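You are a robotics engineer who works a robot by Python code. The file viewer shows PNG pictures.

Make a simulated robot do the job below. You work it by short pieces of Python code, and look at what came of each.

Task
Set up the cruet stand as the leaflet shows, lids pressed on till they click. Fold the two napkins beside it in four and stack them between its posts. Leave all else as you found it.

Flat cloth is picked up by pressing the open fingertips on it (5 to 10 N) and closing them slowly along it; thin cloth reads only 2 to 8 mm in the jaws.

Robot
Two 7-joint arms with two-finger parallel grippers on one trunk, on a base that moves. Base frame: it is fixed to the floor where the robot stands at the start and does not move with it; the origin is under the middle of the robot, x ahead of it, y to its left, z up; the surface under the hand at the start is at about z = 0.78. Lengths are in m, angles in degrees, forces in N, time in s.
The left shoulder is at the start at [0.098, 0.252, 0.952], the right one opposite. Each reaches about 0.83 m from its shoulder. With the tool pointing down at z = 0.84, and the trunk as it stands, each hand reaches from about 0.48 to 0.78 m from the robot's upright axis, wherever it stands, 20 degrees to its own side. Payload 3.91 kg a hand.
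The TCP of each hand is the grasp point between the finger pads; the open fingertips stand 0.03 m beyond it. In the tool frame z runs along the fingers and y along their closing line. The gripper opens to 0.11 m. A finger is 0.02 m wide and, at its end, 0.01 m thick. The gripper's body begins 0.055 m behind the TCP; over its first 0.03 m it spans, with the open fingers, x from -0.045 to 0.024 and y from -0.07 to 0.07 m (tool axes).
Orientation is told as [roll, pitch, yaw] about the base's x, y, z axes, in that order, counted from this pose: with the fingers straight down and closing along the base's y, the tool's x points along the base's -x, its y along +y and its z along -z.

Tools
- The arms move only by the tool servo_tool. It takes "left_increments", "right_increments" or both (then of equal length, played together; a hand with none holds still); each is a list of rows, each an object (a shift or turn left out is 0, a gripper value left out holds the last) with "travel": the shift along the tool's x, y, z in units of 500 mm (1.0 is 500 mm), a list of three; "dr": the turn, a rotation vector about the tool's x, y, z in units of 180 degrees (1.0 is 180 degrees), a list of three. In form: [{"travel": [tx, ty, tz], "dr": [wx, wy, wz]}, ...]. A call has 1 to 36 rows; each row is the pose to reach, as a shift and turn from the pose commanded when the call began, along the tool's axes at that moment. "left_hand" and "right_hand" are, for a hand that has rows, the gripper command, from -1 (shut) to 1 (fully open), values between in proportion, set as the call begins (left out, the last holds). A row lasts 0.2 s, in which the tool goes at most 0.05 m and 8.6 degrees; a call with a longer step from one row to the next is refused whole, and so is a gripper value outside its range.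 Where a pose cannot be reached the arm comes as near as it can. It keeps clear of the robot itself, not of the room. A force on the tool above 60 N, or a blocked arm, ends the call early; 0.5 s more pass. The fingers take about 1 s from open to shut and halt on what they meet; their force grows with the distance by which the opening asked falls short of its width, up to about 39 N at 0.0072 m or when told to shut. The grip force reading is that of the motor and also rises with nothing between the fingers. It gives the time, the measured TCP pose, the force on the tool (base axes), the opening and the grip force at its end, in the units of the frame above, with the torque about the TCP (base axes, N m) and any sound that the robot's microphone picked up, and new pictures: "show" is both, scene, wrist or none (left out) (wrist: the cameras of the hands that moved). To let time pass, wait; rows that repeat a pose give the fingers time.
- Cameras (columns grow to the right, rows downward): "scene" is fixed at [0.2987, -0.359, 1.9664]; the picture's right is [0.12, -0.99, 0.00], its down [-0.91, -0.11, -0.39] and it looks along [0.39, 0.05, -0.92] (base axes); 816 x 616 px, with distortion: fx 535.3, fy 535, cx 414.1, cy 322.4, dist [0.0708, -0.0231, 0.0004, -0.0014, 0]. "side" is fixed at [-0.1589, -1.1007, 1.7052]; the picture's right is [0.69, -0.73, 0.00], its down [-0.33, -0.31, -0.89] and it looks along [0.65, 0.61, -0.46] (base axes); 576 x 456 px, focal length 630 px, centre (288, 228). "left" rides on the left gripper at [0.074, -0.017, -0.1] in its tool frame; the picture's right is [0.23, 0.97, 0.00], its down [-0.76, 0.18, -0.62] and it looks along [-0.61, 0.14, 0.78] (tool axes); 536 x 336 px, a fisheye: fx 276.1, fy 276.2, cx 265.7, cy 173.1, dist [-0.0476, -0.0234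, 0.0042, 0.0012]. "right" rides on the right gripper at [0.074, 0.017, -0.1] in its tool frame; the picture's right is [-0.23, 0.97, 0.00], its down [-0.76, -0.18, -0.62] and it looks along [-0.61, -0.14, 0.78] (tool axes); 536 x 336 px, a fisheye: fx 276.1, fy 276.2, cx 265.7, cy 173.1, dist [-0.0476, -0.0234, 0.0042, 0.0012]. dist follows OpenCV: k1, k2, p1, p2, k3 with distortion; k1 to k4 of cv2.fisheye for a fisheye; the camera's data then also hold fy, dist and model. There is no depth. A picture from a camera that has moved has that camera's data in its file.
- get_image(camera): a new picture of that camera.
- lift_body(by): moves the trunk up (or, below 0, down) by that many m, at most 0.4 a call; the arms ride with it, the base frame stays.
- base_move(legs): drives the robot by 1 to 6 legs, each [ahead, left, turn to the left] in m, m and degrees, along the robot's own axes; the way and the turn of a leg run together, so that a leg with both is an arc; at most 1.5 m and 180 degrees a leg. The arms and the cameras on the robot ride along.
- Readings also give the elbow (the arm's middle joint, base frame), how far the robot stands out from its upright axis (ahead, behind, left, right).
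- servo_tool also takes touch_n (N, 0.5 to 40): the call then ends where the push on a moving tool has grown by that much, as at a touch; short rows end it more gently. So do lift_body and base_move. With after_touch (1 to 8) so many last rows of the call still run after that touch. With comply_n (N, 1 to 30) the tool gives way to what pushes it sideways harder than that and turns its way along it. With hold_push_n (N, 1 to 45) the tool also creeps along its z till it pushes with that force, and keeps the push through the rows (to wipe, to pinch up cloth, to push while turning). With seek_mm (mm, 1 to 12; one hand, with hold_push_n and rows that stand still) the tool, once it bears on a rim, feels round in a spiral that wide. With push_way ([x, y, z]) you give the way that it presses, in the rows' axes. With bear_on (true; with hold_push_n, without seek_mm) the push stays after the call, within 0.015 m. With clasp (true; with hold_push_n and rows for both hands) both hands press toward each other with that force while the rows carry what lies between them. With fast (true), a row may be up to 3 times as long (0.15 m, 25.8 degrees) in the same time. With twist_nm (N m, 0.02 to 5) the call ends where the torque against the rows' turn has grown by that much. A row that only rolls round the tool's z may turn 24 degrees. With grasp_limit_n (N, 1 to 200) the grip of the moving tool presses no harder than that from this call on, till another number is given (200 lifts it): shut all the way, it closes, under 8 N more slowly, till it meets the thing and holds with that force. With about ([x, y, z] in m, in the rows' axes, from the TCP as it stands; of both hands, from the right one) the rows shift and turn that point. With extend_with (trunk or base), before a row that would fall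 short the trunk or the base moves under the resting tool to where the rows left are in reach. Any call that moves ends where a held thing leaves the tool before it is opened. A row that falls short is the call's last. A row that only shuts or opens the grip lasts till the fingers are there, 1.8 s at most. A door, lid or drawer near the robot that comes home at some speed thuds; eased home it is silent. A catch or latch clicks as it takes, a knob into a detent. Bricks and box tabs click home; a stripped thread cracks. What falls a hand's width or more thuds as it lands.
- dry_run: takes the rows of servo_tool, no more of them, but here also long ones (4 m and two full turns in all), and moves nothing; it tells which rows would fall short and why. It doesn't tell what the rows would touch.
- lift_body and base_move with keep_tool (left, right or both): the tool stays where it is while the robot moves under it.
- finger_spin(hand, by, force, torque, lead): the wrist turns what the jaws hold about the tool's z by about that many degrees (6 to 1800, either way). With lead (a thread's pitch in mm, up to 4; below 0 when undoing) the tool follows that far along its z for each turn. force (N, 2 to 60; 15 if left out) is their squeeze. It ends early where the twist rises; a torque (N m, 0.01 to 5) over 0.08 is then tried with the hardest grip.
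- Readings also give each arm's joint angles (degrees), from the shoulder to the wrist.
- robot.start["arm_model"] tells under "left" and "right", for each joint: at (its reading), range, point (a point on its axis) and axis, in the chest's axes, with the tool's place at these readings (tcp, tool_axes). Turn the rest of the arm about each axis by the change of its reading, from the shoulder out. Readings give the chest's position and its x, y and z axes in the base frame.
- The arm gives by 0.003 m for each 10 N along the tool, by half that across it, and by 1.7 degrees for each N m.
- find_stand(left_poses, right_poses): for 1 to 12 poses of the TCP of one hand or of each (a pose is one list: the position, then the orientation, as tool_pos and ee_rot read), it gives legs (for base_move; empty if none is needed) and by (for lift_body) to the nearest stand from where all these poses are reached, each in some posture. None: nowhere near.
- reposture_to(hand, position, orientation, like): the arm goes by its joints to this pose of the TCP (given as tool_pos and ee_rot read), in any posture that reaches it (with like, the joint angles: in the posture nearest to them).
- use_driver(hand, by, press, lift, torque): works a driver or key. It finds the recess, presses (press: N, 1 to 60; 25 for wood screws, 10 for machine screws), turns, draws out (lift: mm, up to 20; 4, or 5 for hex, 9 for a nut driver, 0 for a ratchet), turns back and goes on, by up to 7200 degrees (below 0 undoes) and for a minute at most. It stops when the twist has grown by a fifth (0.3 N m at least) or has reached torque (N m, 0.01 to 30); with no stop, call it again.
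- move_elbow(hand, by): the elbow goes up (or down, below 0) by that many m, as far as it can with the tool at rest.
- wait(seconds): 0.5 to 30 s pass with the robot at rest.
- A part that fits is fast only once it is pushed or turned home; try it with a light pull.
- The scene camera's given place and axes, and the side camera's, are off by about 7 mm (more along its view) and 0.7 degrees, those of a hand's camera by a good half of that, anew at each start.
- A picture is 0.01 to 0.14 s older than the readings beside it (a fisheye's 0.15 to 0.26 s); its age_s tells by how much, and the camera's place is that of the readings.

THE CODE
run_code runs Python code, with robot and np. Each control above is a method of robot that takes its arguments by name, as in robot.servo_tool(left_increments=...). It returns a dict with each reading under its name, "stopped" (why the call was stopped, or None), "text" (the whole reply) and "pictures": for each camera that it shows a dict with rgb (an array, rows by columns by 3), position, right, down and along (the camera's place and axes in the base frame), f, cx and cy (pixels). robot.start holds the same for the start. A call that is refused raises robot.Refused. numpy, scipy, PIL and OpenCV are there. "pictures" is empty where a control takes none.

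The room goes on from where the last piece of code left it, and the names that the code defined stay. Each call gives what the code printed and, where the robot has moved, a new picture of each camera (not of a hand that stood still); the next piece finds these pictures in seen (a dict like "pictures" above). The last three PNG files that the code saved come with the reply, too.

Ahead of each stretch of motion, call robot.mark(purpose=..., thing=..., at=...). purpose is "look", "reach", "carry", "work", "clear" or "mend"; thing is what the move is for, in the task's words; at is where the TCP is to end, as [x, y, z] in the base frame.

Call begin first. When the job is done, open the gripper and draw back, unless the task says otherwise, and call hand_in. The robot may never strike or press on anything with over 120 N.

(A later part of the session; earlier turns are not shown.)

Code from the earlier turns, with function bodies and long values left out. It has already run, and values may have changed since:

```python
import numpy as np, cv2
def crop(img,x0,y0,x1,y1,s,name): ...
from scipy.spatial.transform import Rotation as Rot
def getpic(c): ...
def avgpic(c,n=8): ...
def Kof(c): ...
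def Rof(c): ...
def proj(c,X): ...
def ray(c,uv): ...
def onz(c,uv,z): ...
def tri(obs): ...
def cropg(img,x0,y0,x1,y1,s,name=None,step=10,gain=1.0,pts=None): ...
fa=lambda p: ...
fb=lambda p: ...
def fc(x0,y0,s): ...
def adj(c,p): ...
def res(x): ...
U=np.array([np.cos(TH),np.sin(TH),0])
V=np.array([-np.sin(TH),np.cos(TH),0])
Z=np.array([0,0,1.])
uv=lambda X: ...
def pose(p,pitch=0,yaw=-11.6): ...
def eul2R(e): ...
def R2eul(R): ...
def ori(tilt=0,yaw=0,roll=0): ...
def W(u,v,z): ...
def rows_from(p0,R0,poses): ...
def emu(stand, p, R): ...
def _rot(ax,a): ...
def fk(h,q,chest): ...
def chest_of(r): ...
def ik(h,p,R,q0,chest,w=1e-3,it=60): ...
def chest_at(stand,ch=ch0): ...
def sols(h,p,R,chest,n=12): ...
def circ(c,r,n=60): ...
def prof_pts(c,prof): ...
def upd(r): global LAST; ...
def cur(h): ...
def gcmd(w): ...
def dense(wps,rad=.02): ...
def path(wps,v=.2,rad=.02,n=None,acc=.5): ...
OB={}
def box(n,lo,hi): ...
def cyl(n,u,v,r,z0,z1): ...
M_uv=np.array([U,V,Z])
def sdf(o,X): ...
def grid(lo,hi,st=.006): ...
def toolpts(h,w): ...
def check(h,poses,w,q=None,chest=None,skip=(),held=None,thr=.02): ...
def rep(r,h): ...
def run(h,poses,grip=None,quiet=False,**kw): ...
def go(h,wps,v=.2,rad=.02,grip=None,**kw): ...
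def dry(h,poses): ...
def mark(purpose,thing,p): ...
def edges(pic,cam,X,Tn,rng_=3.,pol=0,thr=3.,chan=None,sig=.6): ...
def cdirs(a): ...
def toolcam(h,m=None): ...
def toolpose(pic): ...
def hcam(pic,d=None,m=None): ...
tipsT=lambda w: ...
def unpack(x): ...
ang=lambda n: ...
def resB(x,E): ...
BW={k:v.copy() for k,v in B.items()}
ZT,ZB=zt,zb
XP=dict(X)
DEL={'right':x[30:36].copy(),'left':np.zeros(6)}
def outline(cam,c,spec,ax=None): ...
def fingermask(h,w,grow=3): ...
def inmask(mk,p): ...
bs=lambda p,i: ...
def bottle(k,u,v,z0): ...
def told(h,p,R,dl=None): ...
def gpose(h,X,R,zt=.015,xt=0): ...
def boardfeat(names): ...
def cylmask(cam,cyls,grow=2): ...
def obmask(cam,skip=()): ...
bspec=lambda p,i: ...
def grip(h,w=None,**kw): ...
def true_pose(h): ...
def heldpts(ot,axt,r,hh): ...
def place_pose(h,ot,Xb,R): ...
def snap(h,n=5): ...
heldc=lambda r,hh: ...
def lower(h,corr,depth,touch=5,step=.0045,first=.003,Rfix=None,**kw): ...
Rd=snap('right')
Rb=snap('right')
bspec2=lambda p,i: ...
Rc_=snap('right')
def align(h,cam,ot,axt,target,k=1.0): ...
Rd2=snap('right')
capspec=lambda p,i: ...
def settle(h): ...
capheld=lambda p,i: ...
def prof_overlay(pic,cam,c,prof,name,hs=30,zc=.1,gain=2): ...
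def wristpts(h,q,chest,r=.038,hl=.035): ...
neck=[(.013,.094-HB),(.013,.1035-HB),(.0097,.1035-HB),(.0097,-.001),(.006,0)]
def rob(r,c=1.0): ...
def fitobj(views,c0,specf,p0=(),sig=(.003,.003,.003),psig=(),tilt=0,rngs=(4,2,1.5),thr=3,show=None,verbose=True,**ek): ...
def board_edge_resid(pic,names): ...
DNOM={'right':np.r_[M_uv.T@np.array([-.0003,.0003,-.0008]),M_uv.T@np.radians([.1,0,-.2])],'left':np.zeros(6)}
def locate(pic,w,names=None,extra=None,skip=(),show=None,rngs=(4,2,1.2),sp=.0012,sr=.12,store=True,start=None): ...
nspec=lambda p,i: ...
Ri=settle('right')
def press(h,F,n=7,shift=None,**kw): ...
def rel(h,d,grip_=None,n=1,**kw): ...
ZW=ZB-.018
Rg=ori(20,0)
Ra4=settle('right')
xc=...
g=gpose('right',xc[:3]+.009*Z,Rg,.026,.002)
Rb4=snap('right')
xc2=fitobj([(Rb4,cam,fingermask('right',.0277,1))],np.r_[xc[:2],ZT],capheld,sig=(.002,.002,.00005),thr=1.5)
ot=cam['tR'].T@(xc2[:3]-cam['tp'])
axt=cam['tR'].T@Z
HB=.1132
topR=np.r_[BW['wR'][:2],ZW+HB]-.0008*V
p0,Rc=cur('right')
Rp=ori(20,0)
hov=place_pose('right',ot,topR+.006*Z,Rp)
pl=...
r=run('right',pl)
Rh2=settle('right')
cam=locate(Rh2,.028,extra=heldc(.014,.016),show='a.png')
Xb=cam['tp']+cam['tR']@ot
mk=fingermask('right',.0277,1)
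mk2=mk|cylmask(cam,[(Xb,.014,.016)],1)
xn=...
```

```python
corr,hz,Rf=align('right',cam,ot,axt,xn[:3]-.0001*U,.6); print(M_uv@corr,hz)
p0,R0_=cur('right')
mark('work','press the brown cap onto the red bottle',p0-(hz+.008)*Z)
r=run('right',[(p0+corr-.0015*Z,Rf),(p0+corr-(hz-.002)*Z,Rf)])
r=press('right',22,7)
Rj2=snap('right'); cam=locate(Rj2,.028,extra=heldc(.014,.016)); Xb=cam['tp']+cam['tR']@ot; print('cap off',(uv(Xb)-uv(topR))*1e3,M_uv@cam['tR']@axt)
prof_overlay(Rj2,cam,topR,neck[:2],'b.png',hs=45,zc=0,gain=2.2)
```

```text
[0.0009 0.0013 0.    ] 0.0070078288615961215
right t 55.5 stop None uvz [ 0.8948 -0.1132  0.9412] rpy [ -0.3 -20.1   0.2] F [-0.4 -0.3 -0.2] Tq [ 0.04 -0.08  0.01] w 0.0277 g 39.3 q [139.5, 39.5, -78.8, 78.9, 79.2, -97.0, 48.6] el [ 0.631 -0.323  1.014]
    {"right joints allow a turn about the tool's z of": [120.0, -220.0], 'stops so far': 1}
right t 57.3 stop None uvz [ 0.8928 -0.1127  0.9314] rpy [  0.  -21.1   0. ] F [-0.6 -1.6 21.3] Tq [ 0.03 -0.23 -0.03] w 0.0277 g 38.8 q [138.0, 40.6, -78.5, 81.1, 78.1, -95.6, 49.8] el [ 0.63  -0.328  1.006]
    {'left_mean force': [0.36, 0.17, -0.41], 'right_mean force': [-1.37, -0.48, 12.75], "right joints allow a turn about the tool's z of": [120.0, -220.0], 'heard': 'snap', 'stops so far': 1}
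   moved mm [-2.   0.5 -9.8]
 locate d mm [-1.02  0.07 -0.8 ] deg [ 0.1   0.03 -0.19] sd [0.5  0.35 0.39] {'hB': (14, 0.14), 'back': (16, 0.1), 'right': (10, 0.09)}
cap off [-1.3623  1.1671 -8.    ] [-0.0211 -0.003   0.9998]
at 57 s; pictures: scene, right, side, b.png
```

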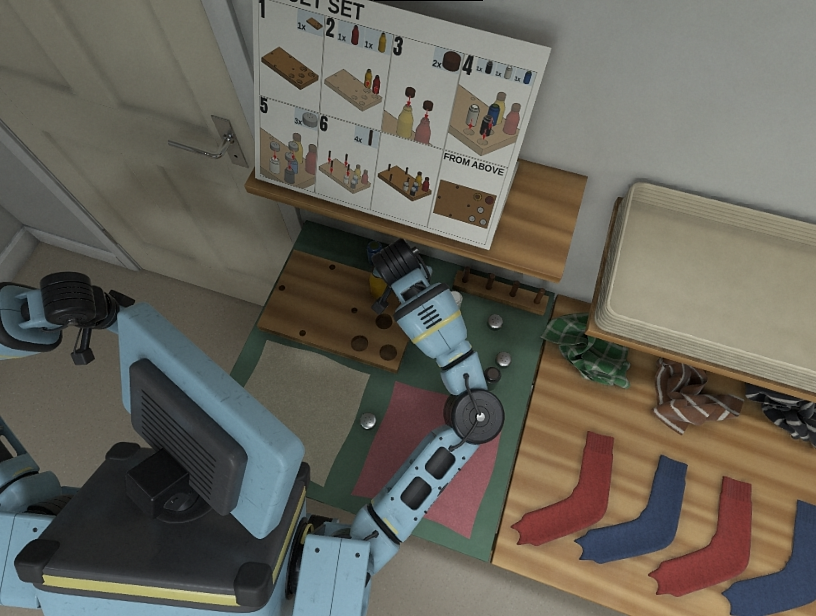

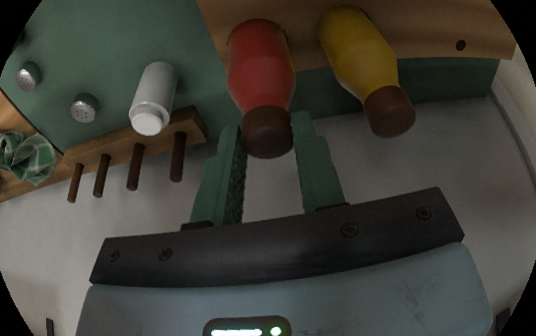

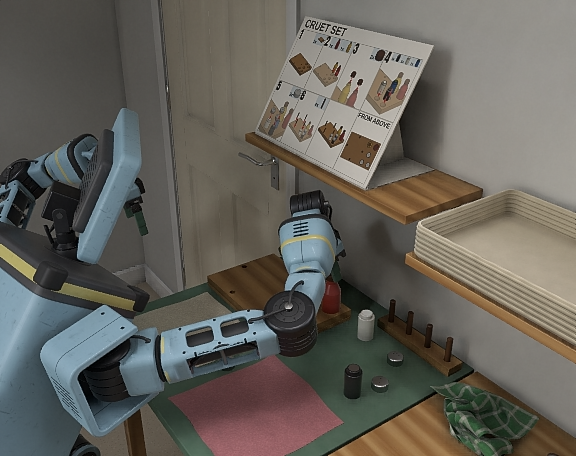

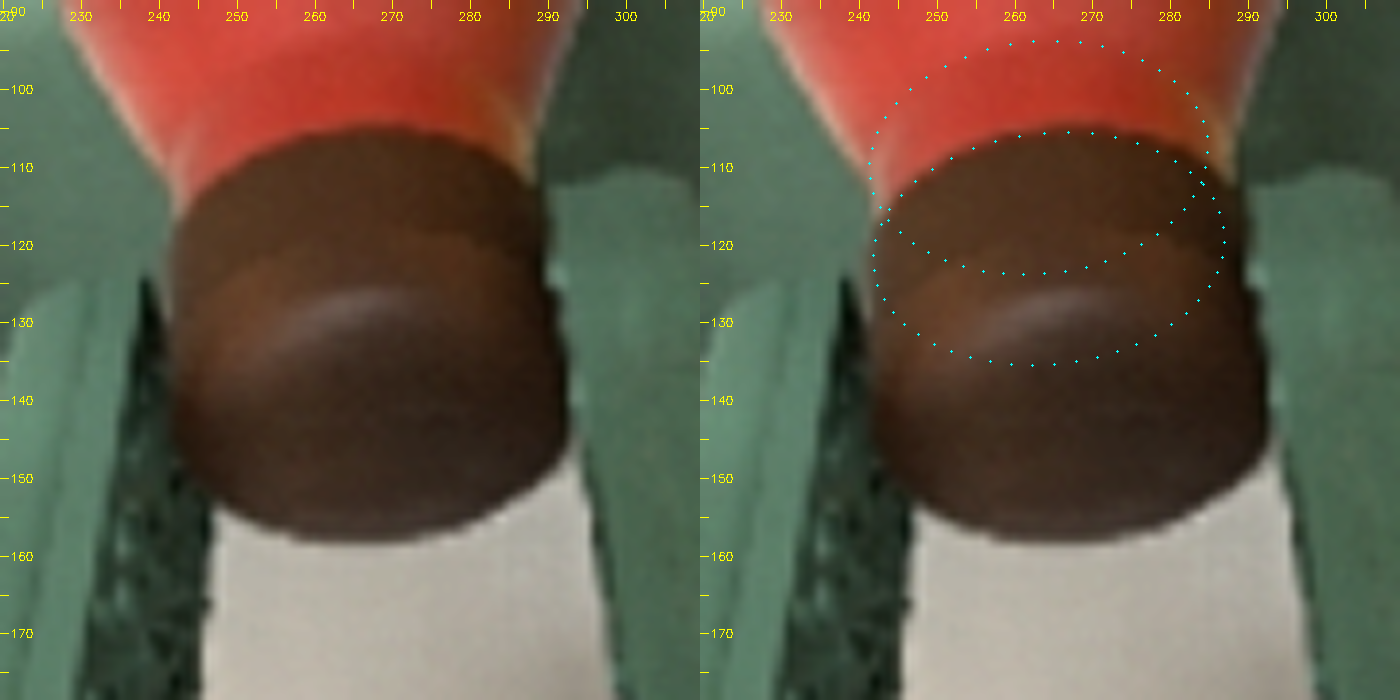

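```python
mark('clear','brown cap on the red bottle',cur('right')[0])
r=rel('right',.0115*Z,n=2); r=grip('right',.058)
cyl('Rn',*uv(BW['wR'])[:2],.014,ZW,ZW+.122)
DEL['right']=Rb['dl']*0+Ri['dl']
p0,R0_=cur('right')
for t_,y_ in((25,0),(25,-12),(22,-10)):
    Rg=ori(t_,y_); g=gpose('right',np.r_[XP['B'][:2],ZT+.047],Rg,.015)
    pl=path([(p0,R0_),(p0-.05*U+.004*Z,R0_),(W(.845,-.02,.935),ori(23,y_/2)),(W(.90,.025,.925),Rg),(g[0]-.03*U+.045*Z+.004*V,g[1]),g],v=.18,rad=.03); check('right',pl,.058,skip=('B',),thr=.03)
```

```text
right t 58.0 stop None uvz [ 0.8948 -0.1127  0.9318] rpy [ -0.1 -20.1   0.2] F [-1.   0.5  2.3] Tq [ 0.05 -0.04  0.  ] w 0.0277 g 38.8 q [138.1, 40.0, -78.3, 79.8, 78.6, -96.4, 49.0] el [ 0.631 -0.325  1.008]
    {"right joints allow a turn about the tool's z of": [120.0, -220.0], 'stops so far': 1}
right t 58.5 stop None uvz [ 0.8954 -0.1138  0.9307] rpy [ -0.1 -20.1   0.1] F [-0.5  0.3 -0.3] Tq [-0.03 -0.08 -0.02] w 0.0578 g 0.1 q [138.0, 40.1, -78.3, 79.9, 78.6, -96.3, 49.0] el [ 0.63  -0.326  1.007]
    {'left_mean force': [0.23, 0.27, -0.3], 'right_mean force': [-0.55, 0.43, 0.61], "right joints allow a turn about the tool's z of": [120.0, -220.0], 'stops so far': 1}
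 check n=11 ikerr 0.0000 q [131.  14. -83.  45.  70. -79.  42.] | fing-Yn -0.002@5, body-Yn 0.007@8, fing-Y 0.013@6, fing-Rn 0.014@0, wrist-shelf 0.019@0, wrist-Yn 0.020@10, body-Y 0.022@10, cam-Yn 0.029@10, fing-table 0.030@10, fing-R 0.030@0
 check n=11 ikerr 0.0000 q [132.  10. -85.  40.  68. -81.  53.] | fing-Yn -0.004@5, body-Yn -0.001@8, body-Y 0.013@10, fing-Y 0.013@6, fing-Rn 0.014@0, wrist-shelf 0.019@0, body-wall 0.025@10, fing-wall 0.027@10, wrist-Yn 0.028@10, fing-table 0.030@10, fing-R 0.030@0
 check n=11 ikerr 0.0000 q [132.   8. -84.  34.  70. -82.  47.] | fing-Yn -0.004@5, body-Yn 0.002@8, fing-Y 0.013@6, fing-Rn 0.014@0, body-Y 0.018@10, wrist-shelf 0.019@0, body-wall 0.023@10, fing-wall 0.028@10, fing-R 0.030@0
at 59 s; pictures: scene, right, side
```

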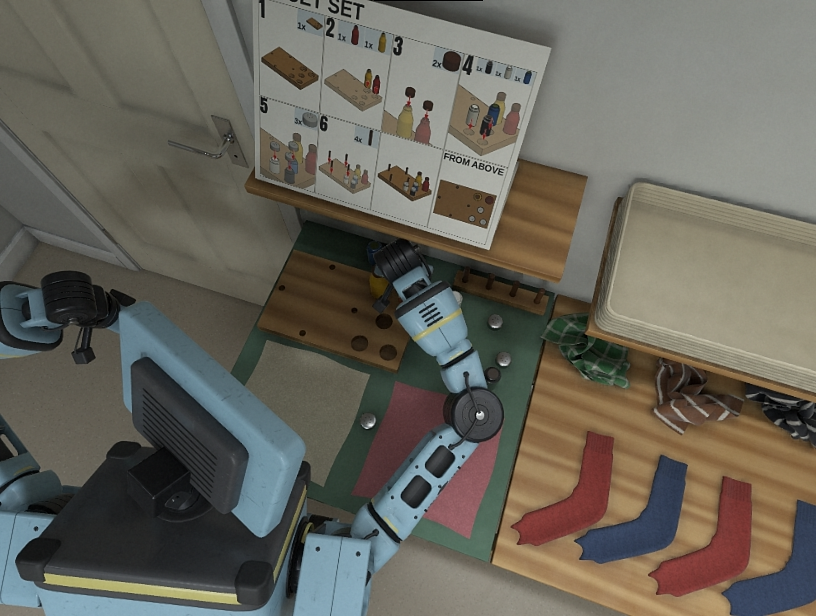

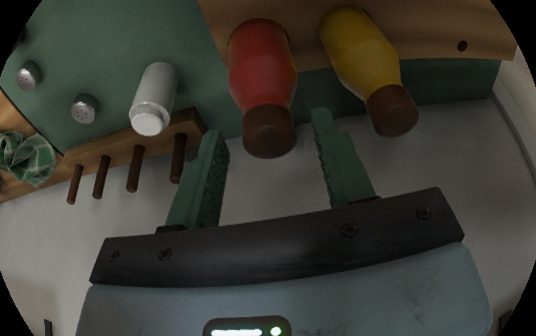

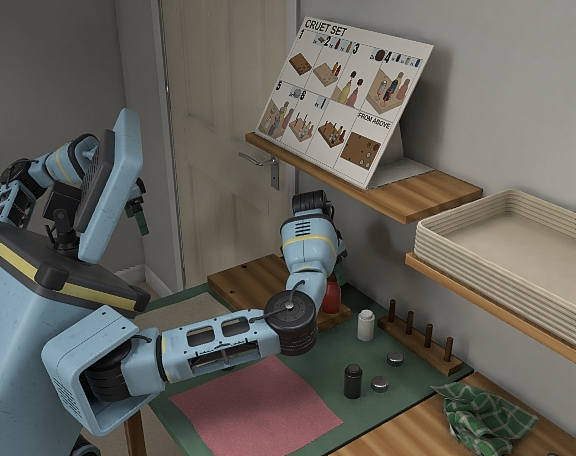

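```python
def fine(h,pl,k=3):
    out=[]; prev=cur(h)
    for p,R in pl:
        for s in np.linspace(0,1,k+1)[1:]:
            out.append((prev[0]+(p-prev[0])*s,prev[1]@Rot.from_rotvec(Rot.from_matrix(prev[1].T@R).as_rotvec()*s).as_matrix()))
        prev=(p,R)
    return out
Rg=ori(24,3); g=gpose('right',np.r_[XP['B'][:2],ZT+.047],Rg,.015)
pl=path([(p0,R0_),(p0-.058*U+.004*Z,R0_),(W(.835,-.02,.935),ori(23,0)),(W(.875,.05,.93),Rg),(W(.965,.03,.915),Rg),(g[0]-.003*U+.05*Z,g[1]),g],v=.18,rad=.03); check('right',fine('right',pl),.058,skip=('B',),thr=.03); dry('right',pl)
```

```text
check n=39 ikerr 0.0001 q [131.  14. -83.  44.  71. -79.  38.] | fing-Rn 0.014@1, fing-Yn 0.016@17, body-Yn 0.017@38, wrist-shelf 0.018@0, wrist-Yn 0.020@38, cam-Yn 0.023@38, body-Y 0.025@38, cam-Y 0.027@38, fing-R 0.029@0, fing-table 0.030@38
every row is in reach
at 59 s; pictures: scene, side
```

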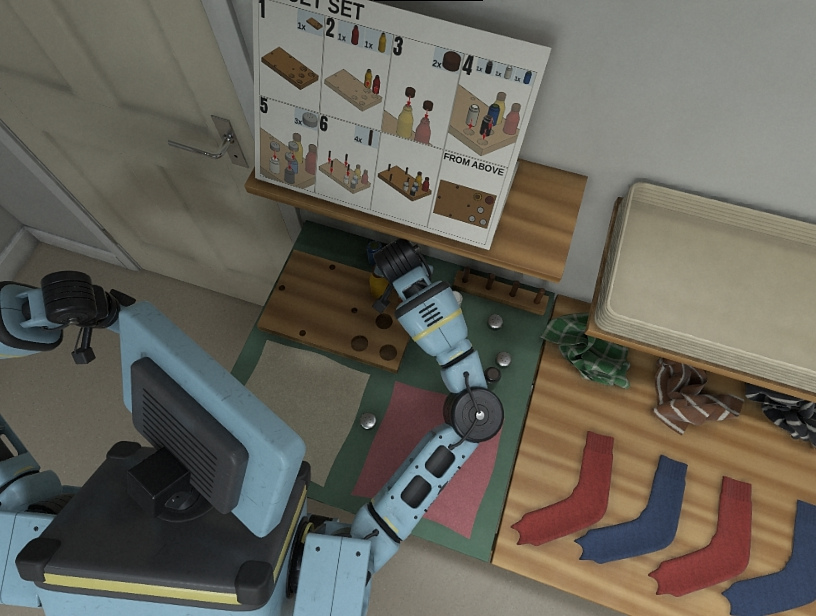

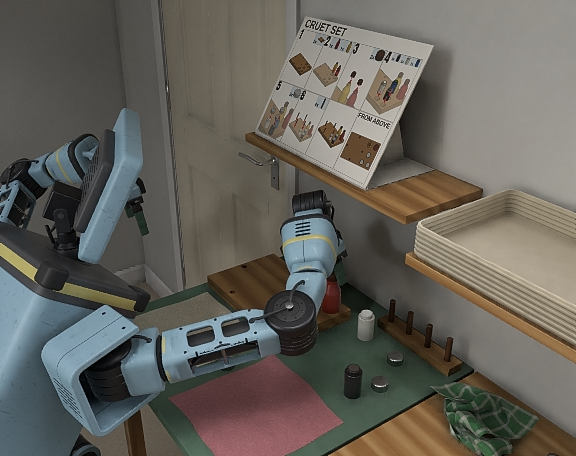

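```python
pl=path([(p0,R0_),(p0-.06*U+.004*Z,R0_),(W(.83,-.02,.935),ori(23,0)),(W(.872,.055,.93),Rg),(W(.97,.032,.917),Rg),(g[0]-.002*U+.052*Z,g[1]),g],v=.15,rad=.03,acc=.35)
mark('reach','blue shaker',g[0]); r=run('right',pl)
Ra5=settle('right'); cam=locate(Ra5,.058,show='a.png')
sspec=lambda p,i:[('side',p[0],.005,.05,14,(1,-1)),('arc',.019,0.0003,-60,60,18)]
xs=fitobj([(Ra5,cam,fingermask('right',.058,1))],np.r_[XP['B'][:2],ZT],sspec,p0=[.019],psig=[.0005],sig=(.002,.002,.0001),show='b.png',thr=1.5)
print('in tool',cam['tR'].T@(xs[:3]+.047*Z-cam['tp']))
```

```text
right t 62.1 stop None uvz [0.9894 0.0045 0.8394] rpy [ -0.1 -23.8   3.3] F [-0.4 -0.2  0.2] Tq [ 0.02 -0.04  0.01] w 0.0578 g 0.1 q [130.9, 14.0, -82.7, 43.5, 71.4, -78.6, 38.1] el [ 0.663 -0.176  0.975]
    {"right joints allow a turn about the tool's z of": [140.0, -210.0], 'stops so far': 1}
 locate d mm [-1.4  -0.26 -2.3 ] deg [ 0.07 -0.02 -0.19] sd [0.65 0.54 0.77] {'hB': (9, 0.3), 'back': (16, 0.12)}
  fit uvz [0.9938 0.0046 0.7792] tilt [ 0. -0.] p [0.0191] n 42 med 0.22 sd mm [0.12 0.06 0.1 ]
in tool [-0.0006  0.0001  0.0128]
at 63 s; pictures: scene, right, side, a.png, b.png
```

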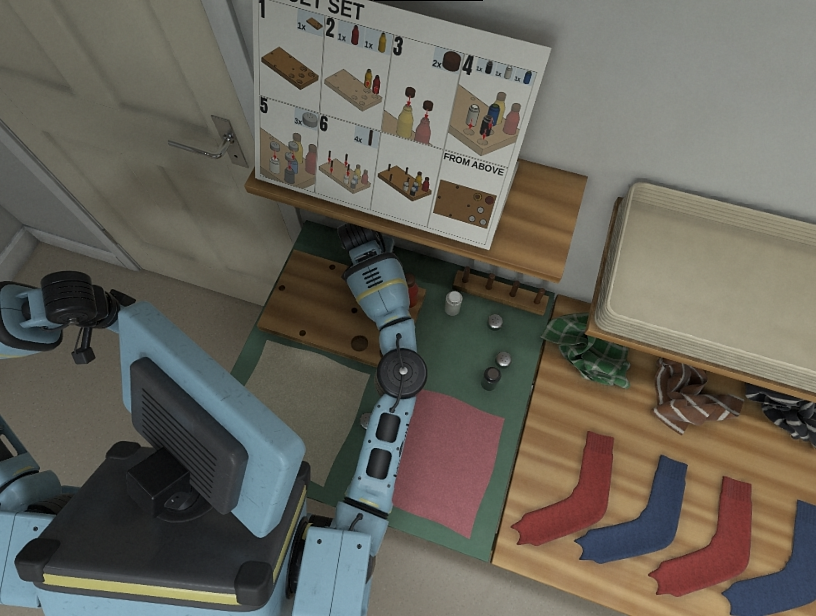

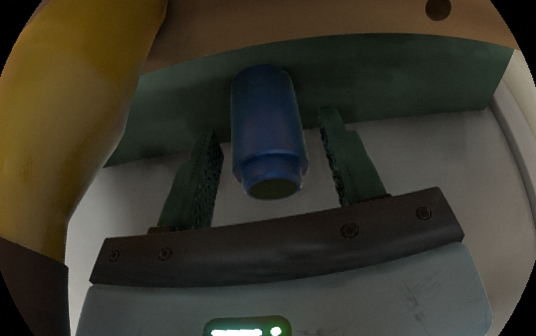

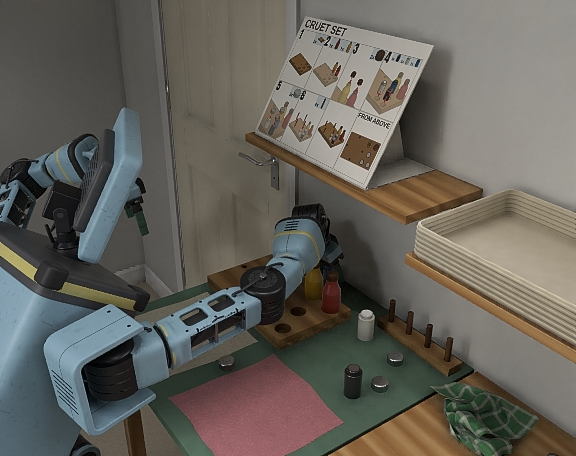

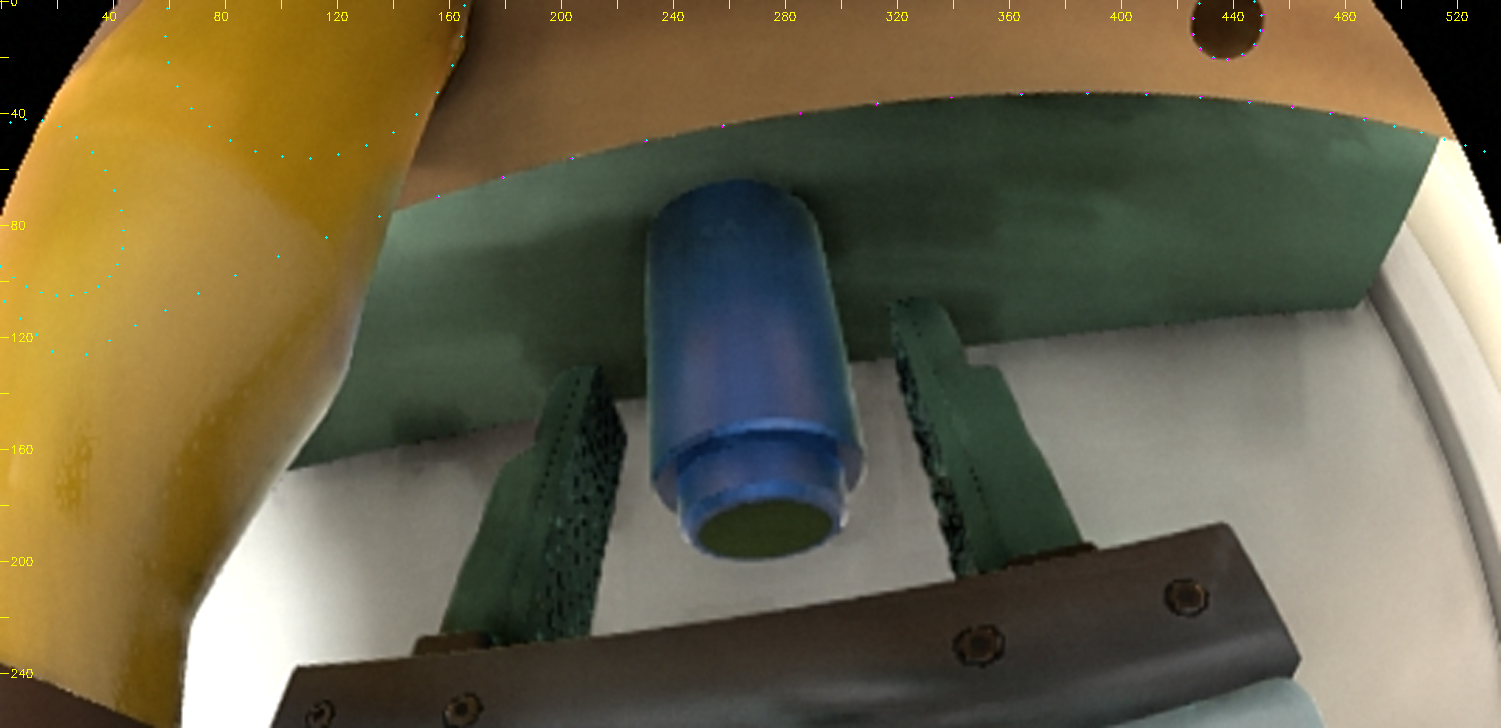

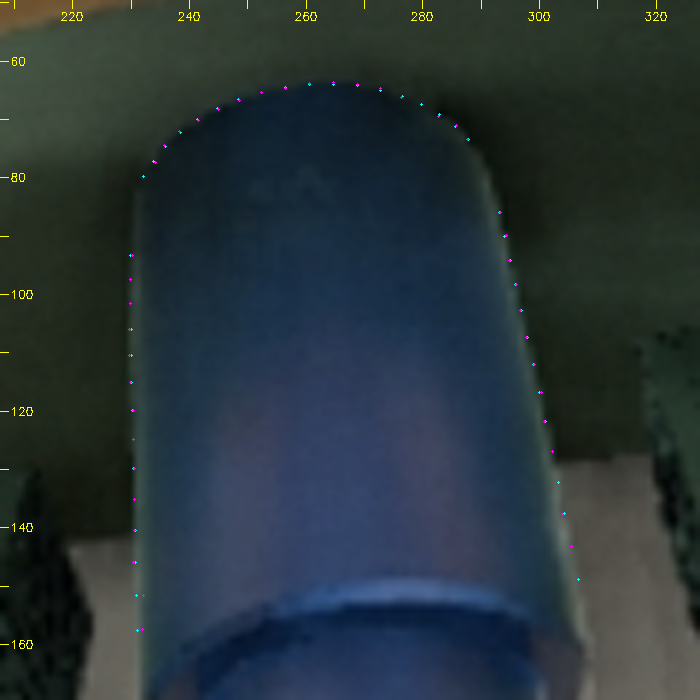

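```python
r=grip('right',grasp_limit_n=25); Rb5=snap('right')
for p_ in(Rc_,Rd,Rd2): locate(p_,.046,store=False,skip=('Y','Yn','R','Rn') if p_ is not Rd2 else ())
vw=[(p_,p_['cam'],fingermask('right',p_['w'],2)) for p_ in(Rc_,Rd,Rd2,Ri)]
mspec=lambda p,i:[('arc',p[0],0,0,345,24)]
xm=fitobj(vw,np.r_[XP['B'][:2],.8462],mspec,p0=[.012],psig=[.001],chan=[0,0,1],rngs=(2,1.2,1),thr=1.5,show='a.png'); print('height',xm[2]-ZT)
camb=hcam(Rb5,Ra5['dl']); mk=fingermask('right',r['right_width'],1)
xm2=fitobj([(Ra5,Ra5['cam'],None)],xm[:3],mspec,p0=[.012],psig=[.001],sig=(.003,.003,.0001),chan=[0,0,1],rngs=(3,1.2,1),thr=1.5,show='b.png')
```

```text
right t 63.8 stop None uvz [0.9896 0.0046 0.8402] rpy [ -0.1 -23.8   3.3] F [-0.6  0.3  0.2] Tq [-0.01 -0.06  0.  ] w 0.0373 g 22.1 q [131.0, 13.9, -82.7, 43.5, 71.4, -78.7, 38.1] el [ 0.663 -0.176  0.976]
    {'left_mean force': [0.19, -0.09, -0.11], 'right_mean force': [-0.43, 0.18, 0.05], "right joints allow a turn about the tool's z of": [140.0, -210.0], 'stops so far': 1}
 locate d mm [-1.24  1.4  -0.84] deg [ 0.01  0.14 -0.08] sd [0.16 0.17 0.12] {'wY': (16, 0.34), 'wR': (17, 0.16), 'wB': (25, 0.21), 'wK': (3, 0.89), 'hB': (14, 0.27), 'back': (14, 0.21), 'right': (17, 0.24)}
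 locate d mm [-0.45 -0.34 -1.06] deg [ 0.1  -0.04 -0.25] sd [0.18 0.11 0.16] {'wY': (30, 0.12), 'wR': (14, 0.18), 'wB': (7, 0.7), 'hB': (14, 0.09), 'back': (14, 0.11), 'right': (15, 0.11)}
 locate d mm [-1.02  0.14 -1.42] deg [ 0.26 -0.   -0.19] sd [0.15 0.18 0.12] {'wR': (1, 0.9), 'wB': (30, 0.22), 'hB': (14, 0.28), 'back': (12, 0.06), 'right': (17, 0.1)}
  fit uvz [0.9945 0.0044 0.8476] tilt [-0. -0.] p [0.0115] n 70 med 0.26 sd mm [0.34 0.14 0.14]
height 0.06845611053094969
  fit uvz [0.9941 0.0045 0.8476] tilt [ 0. -0.] p [0.0116] n 20 med 0.21 sd mm [0.25 0.11 0.1 ]
at 64 s; pictures: scene, right, side, b.png
```

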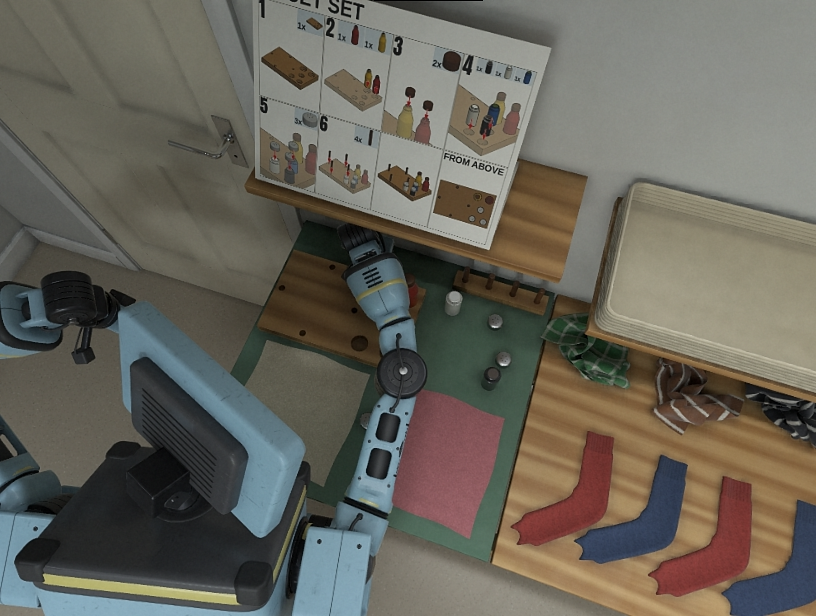

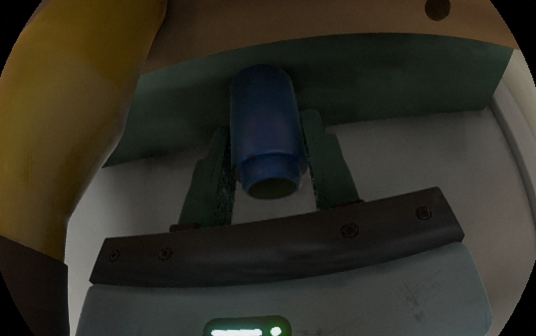

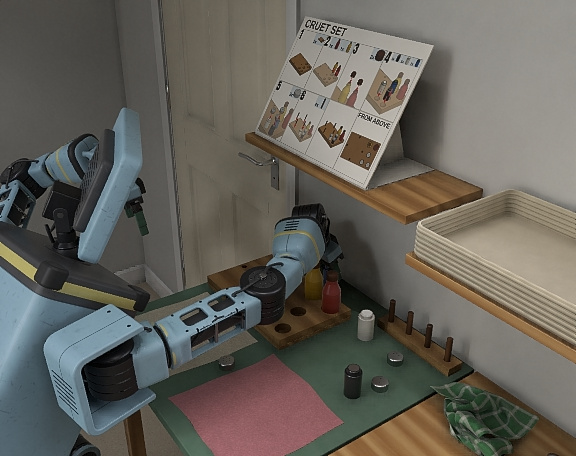

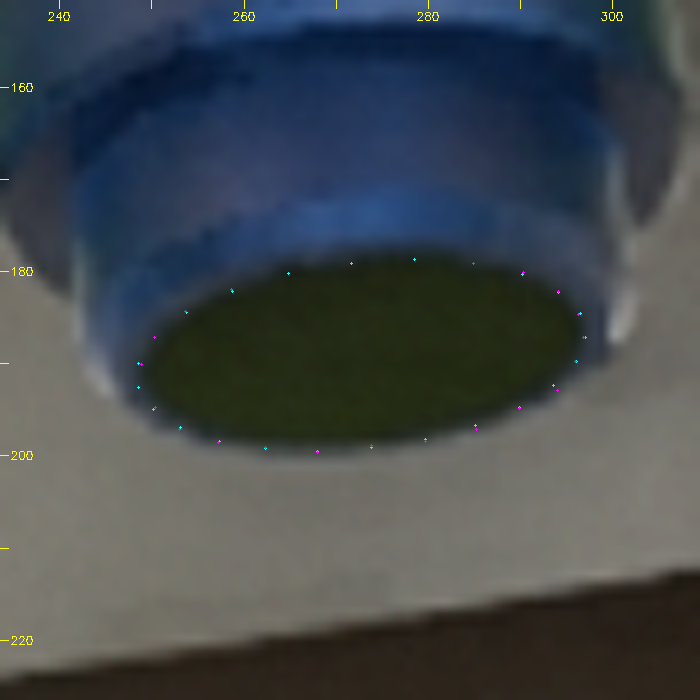

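```python
cam=locate(Rb5,.0373)
xs=fitobj([(Rb5,cam,mk)],np.r_[xs[:2],ZT],sspec,p0=[.019],psig=[.0005],sig=(.002,.002,.0001),thr=1.5)
ot=cam['tR'].T@(xs[:3]+.0002*U-cam['tp']); axt=cam['tR'].T@Z; print(ot)
p0,Rc=cur('right'); DEL['right']=DNOM['right'].copy(); Rp=ori(23.8,0)
hov=place_pose('right',ot,BW['wB']+.007*Z,Rp)
pl=path([(p0,Rc),(p0+.052*Z+.003*V,Rc),place_pose('right',ot,W(.94,.055,ZB+.026),Rc),place_pose('right',ot,W(.84,.04,ZB+.024),Rp),place_pose('right',ot,W(.82,-.05,ZB+.018),Rp),hov],v=.15,rad=.03,acc=.35)
check('right',fine('right',pl),.038,skip=('B',),held=heldpts(ot,axt,.019,.068),thr=.025)
```

```text
locate d mm [-1.34 -0.33 -2.38] deg [ 0.08 -0.02 -0.21] sd [0.64 0.55 0.76] {'hB': (9, 0.28), 'back': (16, 0.19)}
  fit uvz [0.9937 0.0045 0.7792] tilt [ 0. -0.] p [0.0191] n 29 med 0.2 sd mm [0.12 0.07 0.1 ]
[ 0.0184 -0.0001  0.056 ]
 check n=42 ikerr 0.0001 q [133.  45. -80. 104.  74. -94.  68.] | held-table 0.004@0, held-board 0.008@41, body-Yn 0.017@0, wrist-Yn 0.021@0, cam-Yn 0.024@0
at 64 s; pictures: none, as the robot has not moved
```

```python
mark('carry','blue shaker',hov[0]-.025*Z); r=run('right',pl); del OB['B']
def hovercheck(h,wk,w,rad,hh):
    pic=settle(h); cam=locate(pic,w,extra=heldc(rad,hh),show='a.png')
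    Xb=cam['tp']+cam['tR']@ot; print('off',(uv(Xb)-uv(BW[wk]))*1e3,'axis',M_uv@cam['tR']@axt); return pic,cam,Xb
Rh5,cam,Xb=hovercheck('right','wB',.038,.019,.068)
xs=fitobj([(Rh5,cam,fingermask('right',.038,1))],Xb,sspec,p0=[.019],psig=[.0005],sig=(.002,.002,.0001),thr=1.5,rngs=(2,1.2,1)); print((uv(xs[:3])-uv(BW['wB']))*1e3)
```

```text
right t 67.0 stop None uvz [ 0.8223 -0.078   0.8753] rpy [ -0.1 -23.6   0.4] F [-0.7 -0.2 -0.8] Tq [ 0.03 -0.08  0.01] w 0.0373 g 22.3 q [133.2, 45.3, -80.5, 104.0, 74.5, -93.3, 67.6] el [ 0.62  -0.353  0.983]
    {"right joints allow a turn about the tool's z of": [110.0, -240.0], 'stops so far': 1}
 locate d mm [-0.55 -0.12 -0.61] deg [ 0.16  0.02 -0.25] sd [0.15 0.17 0.17] {'wB': (11, 0.34), 'wK': (15, 0.31), 'hR': (14, 0.32), 'hB': (14, 0.06), 'back': (18, 0.11), 'right': (22, 0.08), 'left': (7, 0.02)}
off [-0.2805 -0.3491  7.1998] axis [ 0.0051 -0.002   1.    ]
  fit uvz [ 0.8271 -0.0778  0.8163] tilt [-0.  0.] p [0.0186] n 31 med 0.17 sd mm [0.11 0.07 0.1 ]
[-0.4715 -0.2994  7.1971]
at 68 s; pictures: scene, right, side, a.png
```

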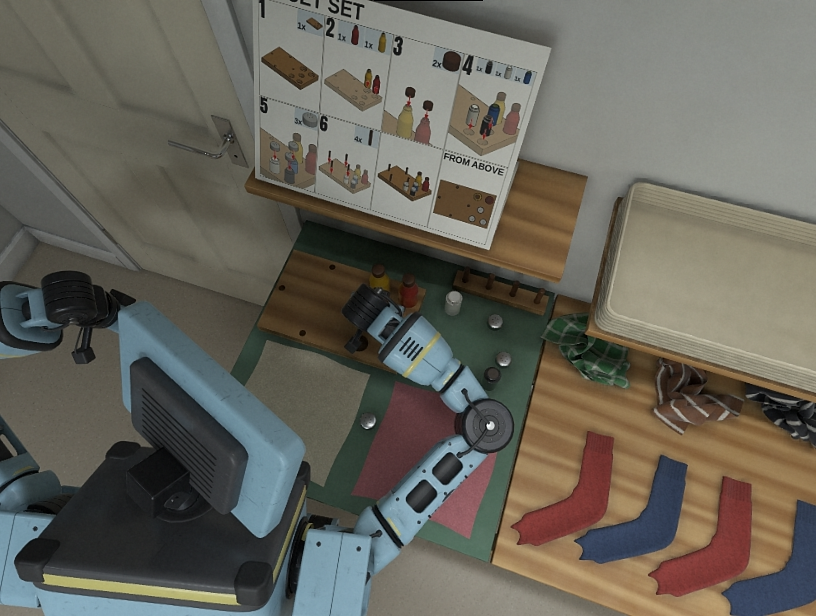

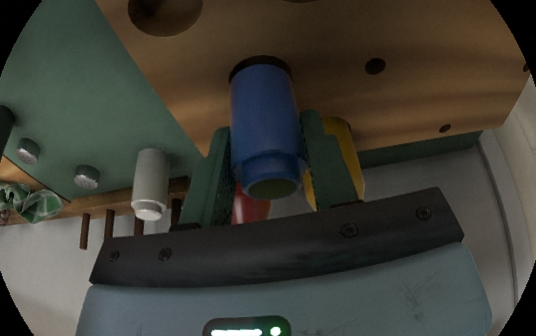

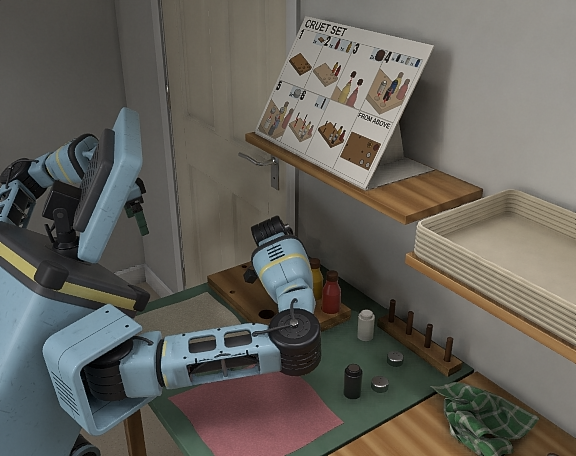

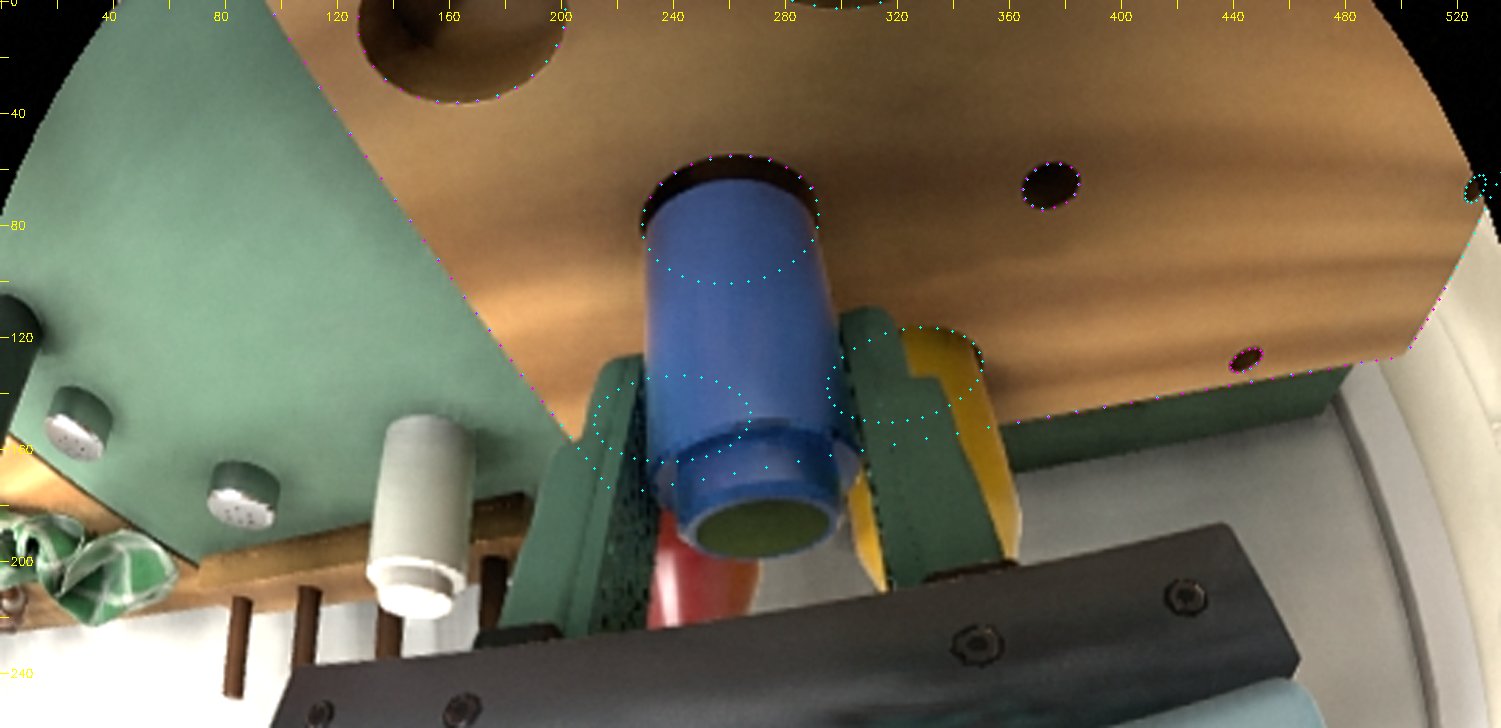

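```python
r=lower('right',.0001*U+.0003*V,.0072+.022,first=.002,touch=5)
```

```text
right t 69.9 stop stopped in row 8 (right hand): the force on the tool changed by as much as was asked; the commanded pose now lies on the row's line, as far along as the tool got uvz [ 0.8229 -0.0776  0.8501] rpy [ -0.1 -23.6   0.4] F [-0.3 -0.3 -0.3] Tq [ 0.01 -0.09  0.01] w 0.0373 g 22.2 q [130.4, 45.7, -81.2, 104.9, 72.0, -91.4, 68.4] el [ 0.62  -0.355  0.97 ]
    {"right joints allow a turn about the tool's z of": [110.0, -240.0], 'stops so far': 1, 'stopped in row 8 (right hand)': "the force on the tool changed by as much as was asked; the commanded pose now lies on the row's line, as far along as the tool got"}
   sank mm 25.5
at 70 s; pictures: scene, right, side
```

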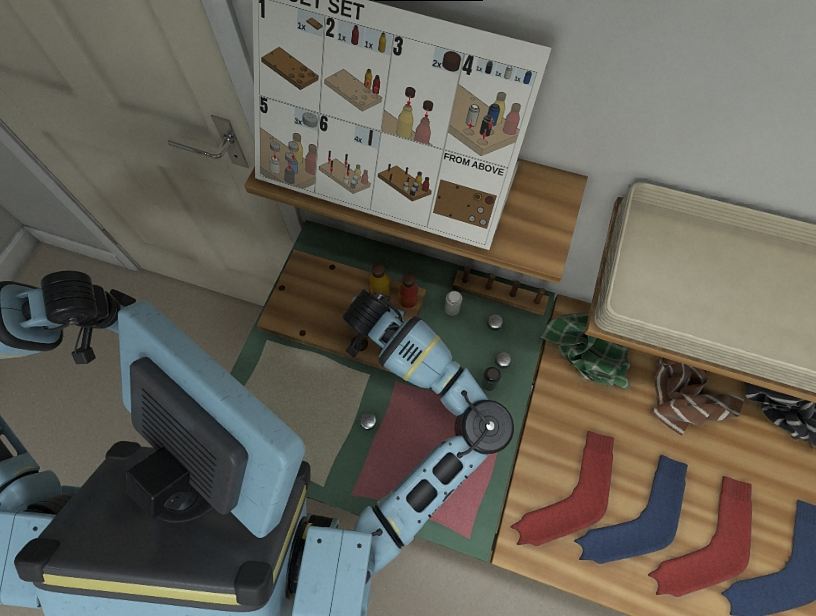

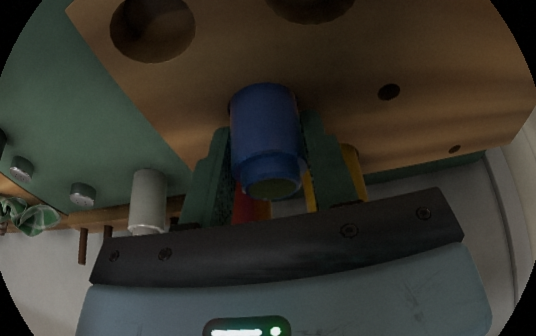

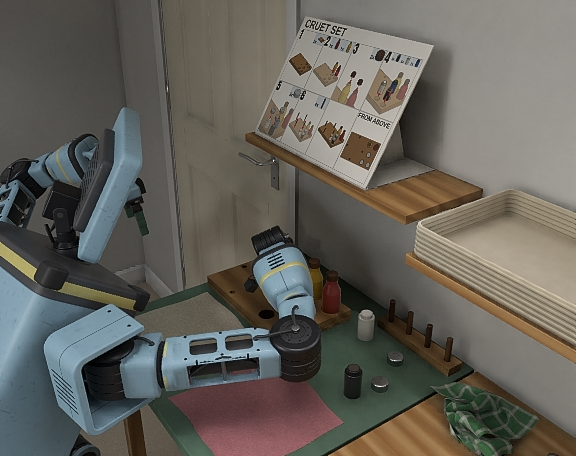

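```python
HS=.068
mark('clear','blue shaker',cur('right')[0]); r=grip('right',.056)
cyl('B',*uv(BW['wB'])[:2],.019,ZW,ZW+HS)
p0,R0_=cur('right'); DEL['right']=DNOM['right'].copy()
Rg=ori(24,0); g=gpose('right',np.r_[XP['W'][:2],ZT+.048],Rg,.015)
pl=path([(p0,R0_),(p0-.025*U+.058*Z,R0_),(W(.81,-.17,.91),Rg),(g[0]-.045*U+.055*Z,g[1]),g],v=.18,rad=.035,acc=.4); check('right',fine('right',pl),.056,skip=('W',),thr=.025)
```

```text
right t 70.5 stop None uvz [ 0.8229 -0.0775  0.8501] rpy [ -0.1 -23.6   0.4] F [-0.2 -0.4 -0.3] Tq [ 0.05 -0.05  0.02] w 0.0561 g 0.1 q [130.4, 45.7, -81.2, 104.9, 72.0, -91.4, 68.4] el [ 0.62  -0.355  0.97 ]
    {'left_mean force': [-0.07, -0.11, -0.25], 'right_mean force': [-0.36, -0.12, -0.19], "right joints allow a turn about the tool's z of": [110.0, -240.0], 'stops so far': 1}
 check n=33 ikerr 0.0001 q [128.  54. -80.  84.  73. -82.  41.] | fing-B 0.006@6, fing-board 0.012@0, body-Rn 0.022@32, body-R 0.023@32
at 71 s; pictures: scene, right, side
```

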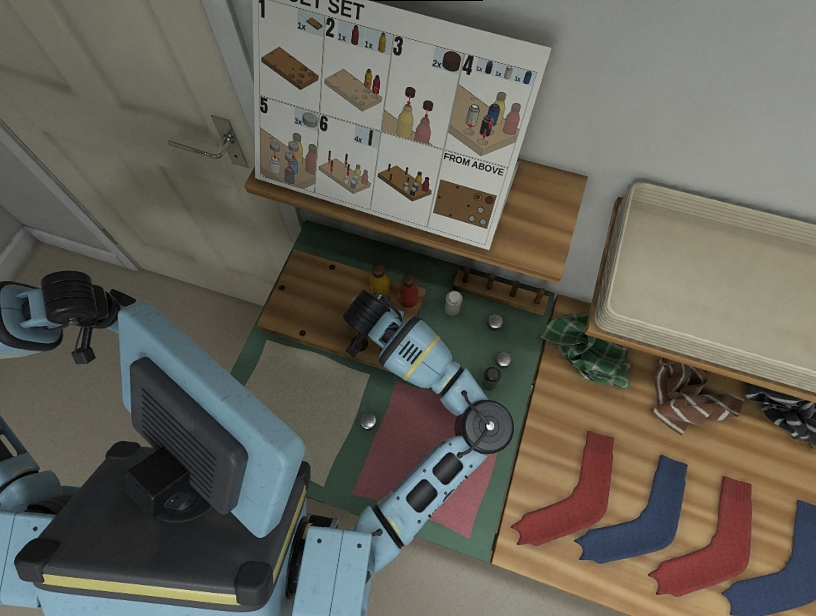

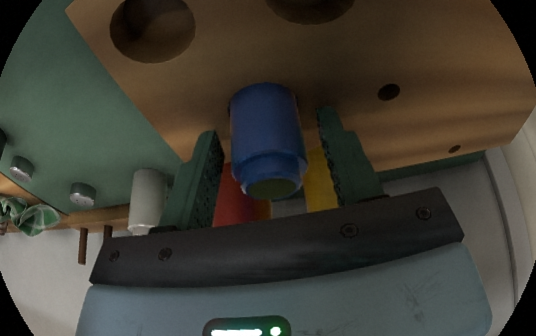

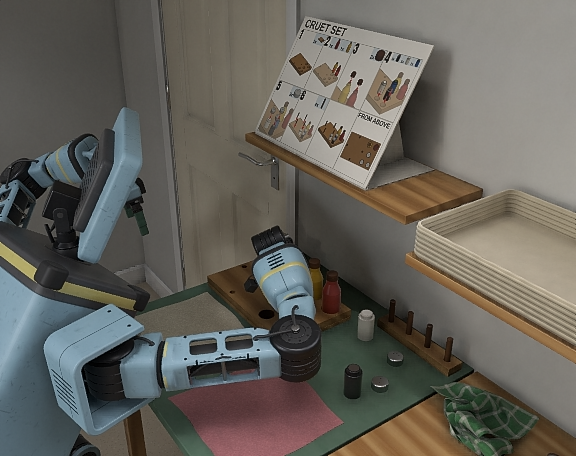

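```python
pl=path([(p0,R0_),(p0-.03*U+.07*Z,R0_),(W(.81,-.18,.915),Rg),(g[0]-.045*U+.055*Z,g[1]),g],v=.18,rad=.03,acc=.35); check('right',fine('right',pl),.056,skip=('W',),thr=.025)
mark('reach','white shaker',g[0]); r=run('right',pl)
def pick_shaker(k,w0=.056):
    global ot,axt
    pic=snap('right'); cam=locate(pic,w0)
    xs=fitobj([(pic,cam,fingermask('right',w0,1))],np.r_[XP[k][:2],ZT],sspec,p0=[.019],psig=[.0005],sig=(.003,.003,.0001),thr=1.5)
    it=cam['tR'].T@(xs[:3]+.048*Z-cam['tp']); print('in tool',it); assert abs(it[1])<.003 and abs(it[0])<.006
    r=grip('right'); pic=snap('right'); cam=locate(pic,r['right_width'],show='a.png')
    xs=fitobj([(pic,cam,fingermask('right',.038,1))],np.r_[xs[:2],ZT],sspec,p0=[.019],psig=[.0005],sig=(.002,.002,.0001),thr=1.5,show='b.png')
    ot=cam['tR'].T@(xs[:3]-cam['tp']); axt=cam['tR'].T@Z; print('ot',ot); return pic
Rb6=pick_shaker('W')
p0,Rc=cur('right'); Rp=ori(24,0); hov=place_pose('right',ot,BW['wW']+.007*Z,Rp)
pl=path([(p0,Rc),(p0+.045*Z-.01*U,Rc),place_pose('right',ot,W(.79,-.20,ZB+.024),Rp),place_pose('right',ot,W(.745,-.12,ZB+.024),Rp),place_pose('right',ot,W(.752,-.05,ZB+.018),Rp),hov],v=.17,rad=.035,acc=.35)
check('right',fine('right',pl),.038,skip=('W',),held=heldpts(ot,axt,.019,.068),thr=.025)
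```

```text
check n=36 ikerr 0.0001 q [128.  54. -80.  84.  73. -82.  41.] | fing-B 0.009@5, fing-board 0.011@0, body-Rn 0.022@35, body-R 0.023@35
right t 73.2 stop None uvz [ 0.9181 -0.219   0.8419] rpy [ -0.2 -24.3   0.1] F [-0.7 -0.  -0.2] Tq [ 0.  -0.1  0. ] w 0.0561 g 0.0 q [128.7, 54.4, -80.2, 84.5, 73.2, -81.9, 41.0] el [ 0.593 -0.396  0.961]
    {"right joints allow a turn about the tool's z of": [130.0, -210.0], 'stops so far': 1}
 locate d mm [-1.27  0.14 -0.02] deg [ 0.12  0.01 -0.19] sd [0.55 0.34 0.61] {'wR': (2, 0.17), 'back': (2, 0.34), 'right': (8, 0.16)}
  fit uvz [ 0.9243 -0.2169  0.7792] tilt [ 0. -0.] p [0.0187] n 46 med 0.12 sd mm [0.11 0.05 0.1 ]
in tool [-0.001   0.0019  0.0168]
right t 74.4 stop None uvz [ 0.9182 -0.2192  0.8423] rpy [ -0.1 -24.4   0.2] F [-1.1 -0.3  0. ] Tq [ 0.07 -0.16  0.02] w 0.0373 g 22.3 q [128.6, 54.4, -80.1, 84.5, 73.2, -81.8, 40.9] el [ 0.593 -0.396  0.961]
    {'left_mean force': [0.2, -0.24, 0.12], 'right_mean force': [-0.75, 0.16, -0.09], "right joints allow a turn about the tool's z of": [130.0, -210.0], 'stops so far': 1}
 locate d mm [-0.19 -0.2  -1.73] deg [ 0.08 -0.   -0.2 ] sd [0.51 0.33 0.57] {'wR': (3, 0.17), 'back': (2, 0.06), 'right': (8, 0.05)}
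  fit uvz [ 0.9244 -0.2198  0.7792] tilt [-0. -0.] p [0.0188] n 33 med 0.11 sd mm [0.11 0.06 0.1 ]
ot [ 0.0194 -0.0004  0.0589]
 check n=39 ikerr 0.0000 q [134.  43. -80. 117.  77. -99.  82.] | held-table 0.004@0, held-board 0.009@38, body-Rn 0.022@3
at 74 s; pictures: scene, right, side, a.png, b.png
```

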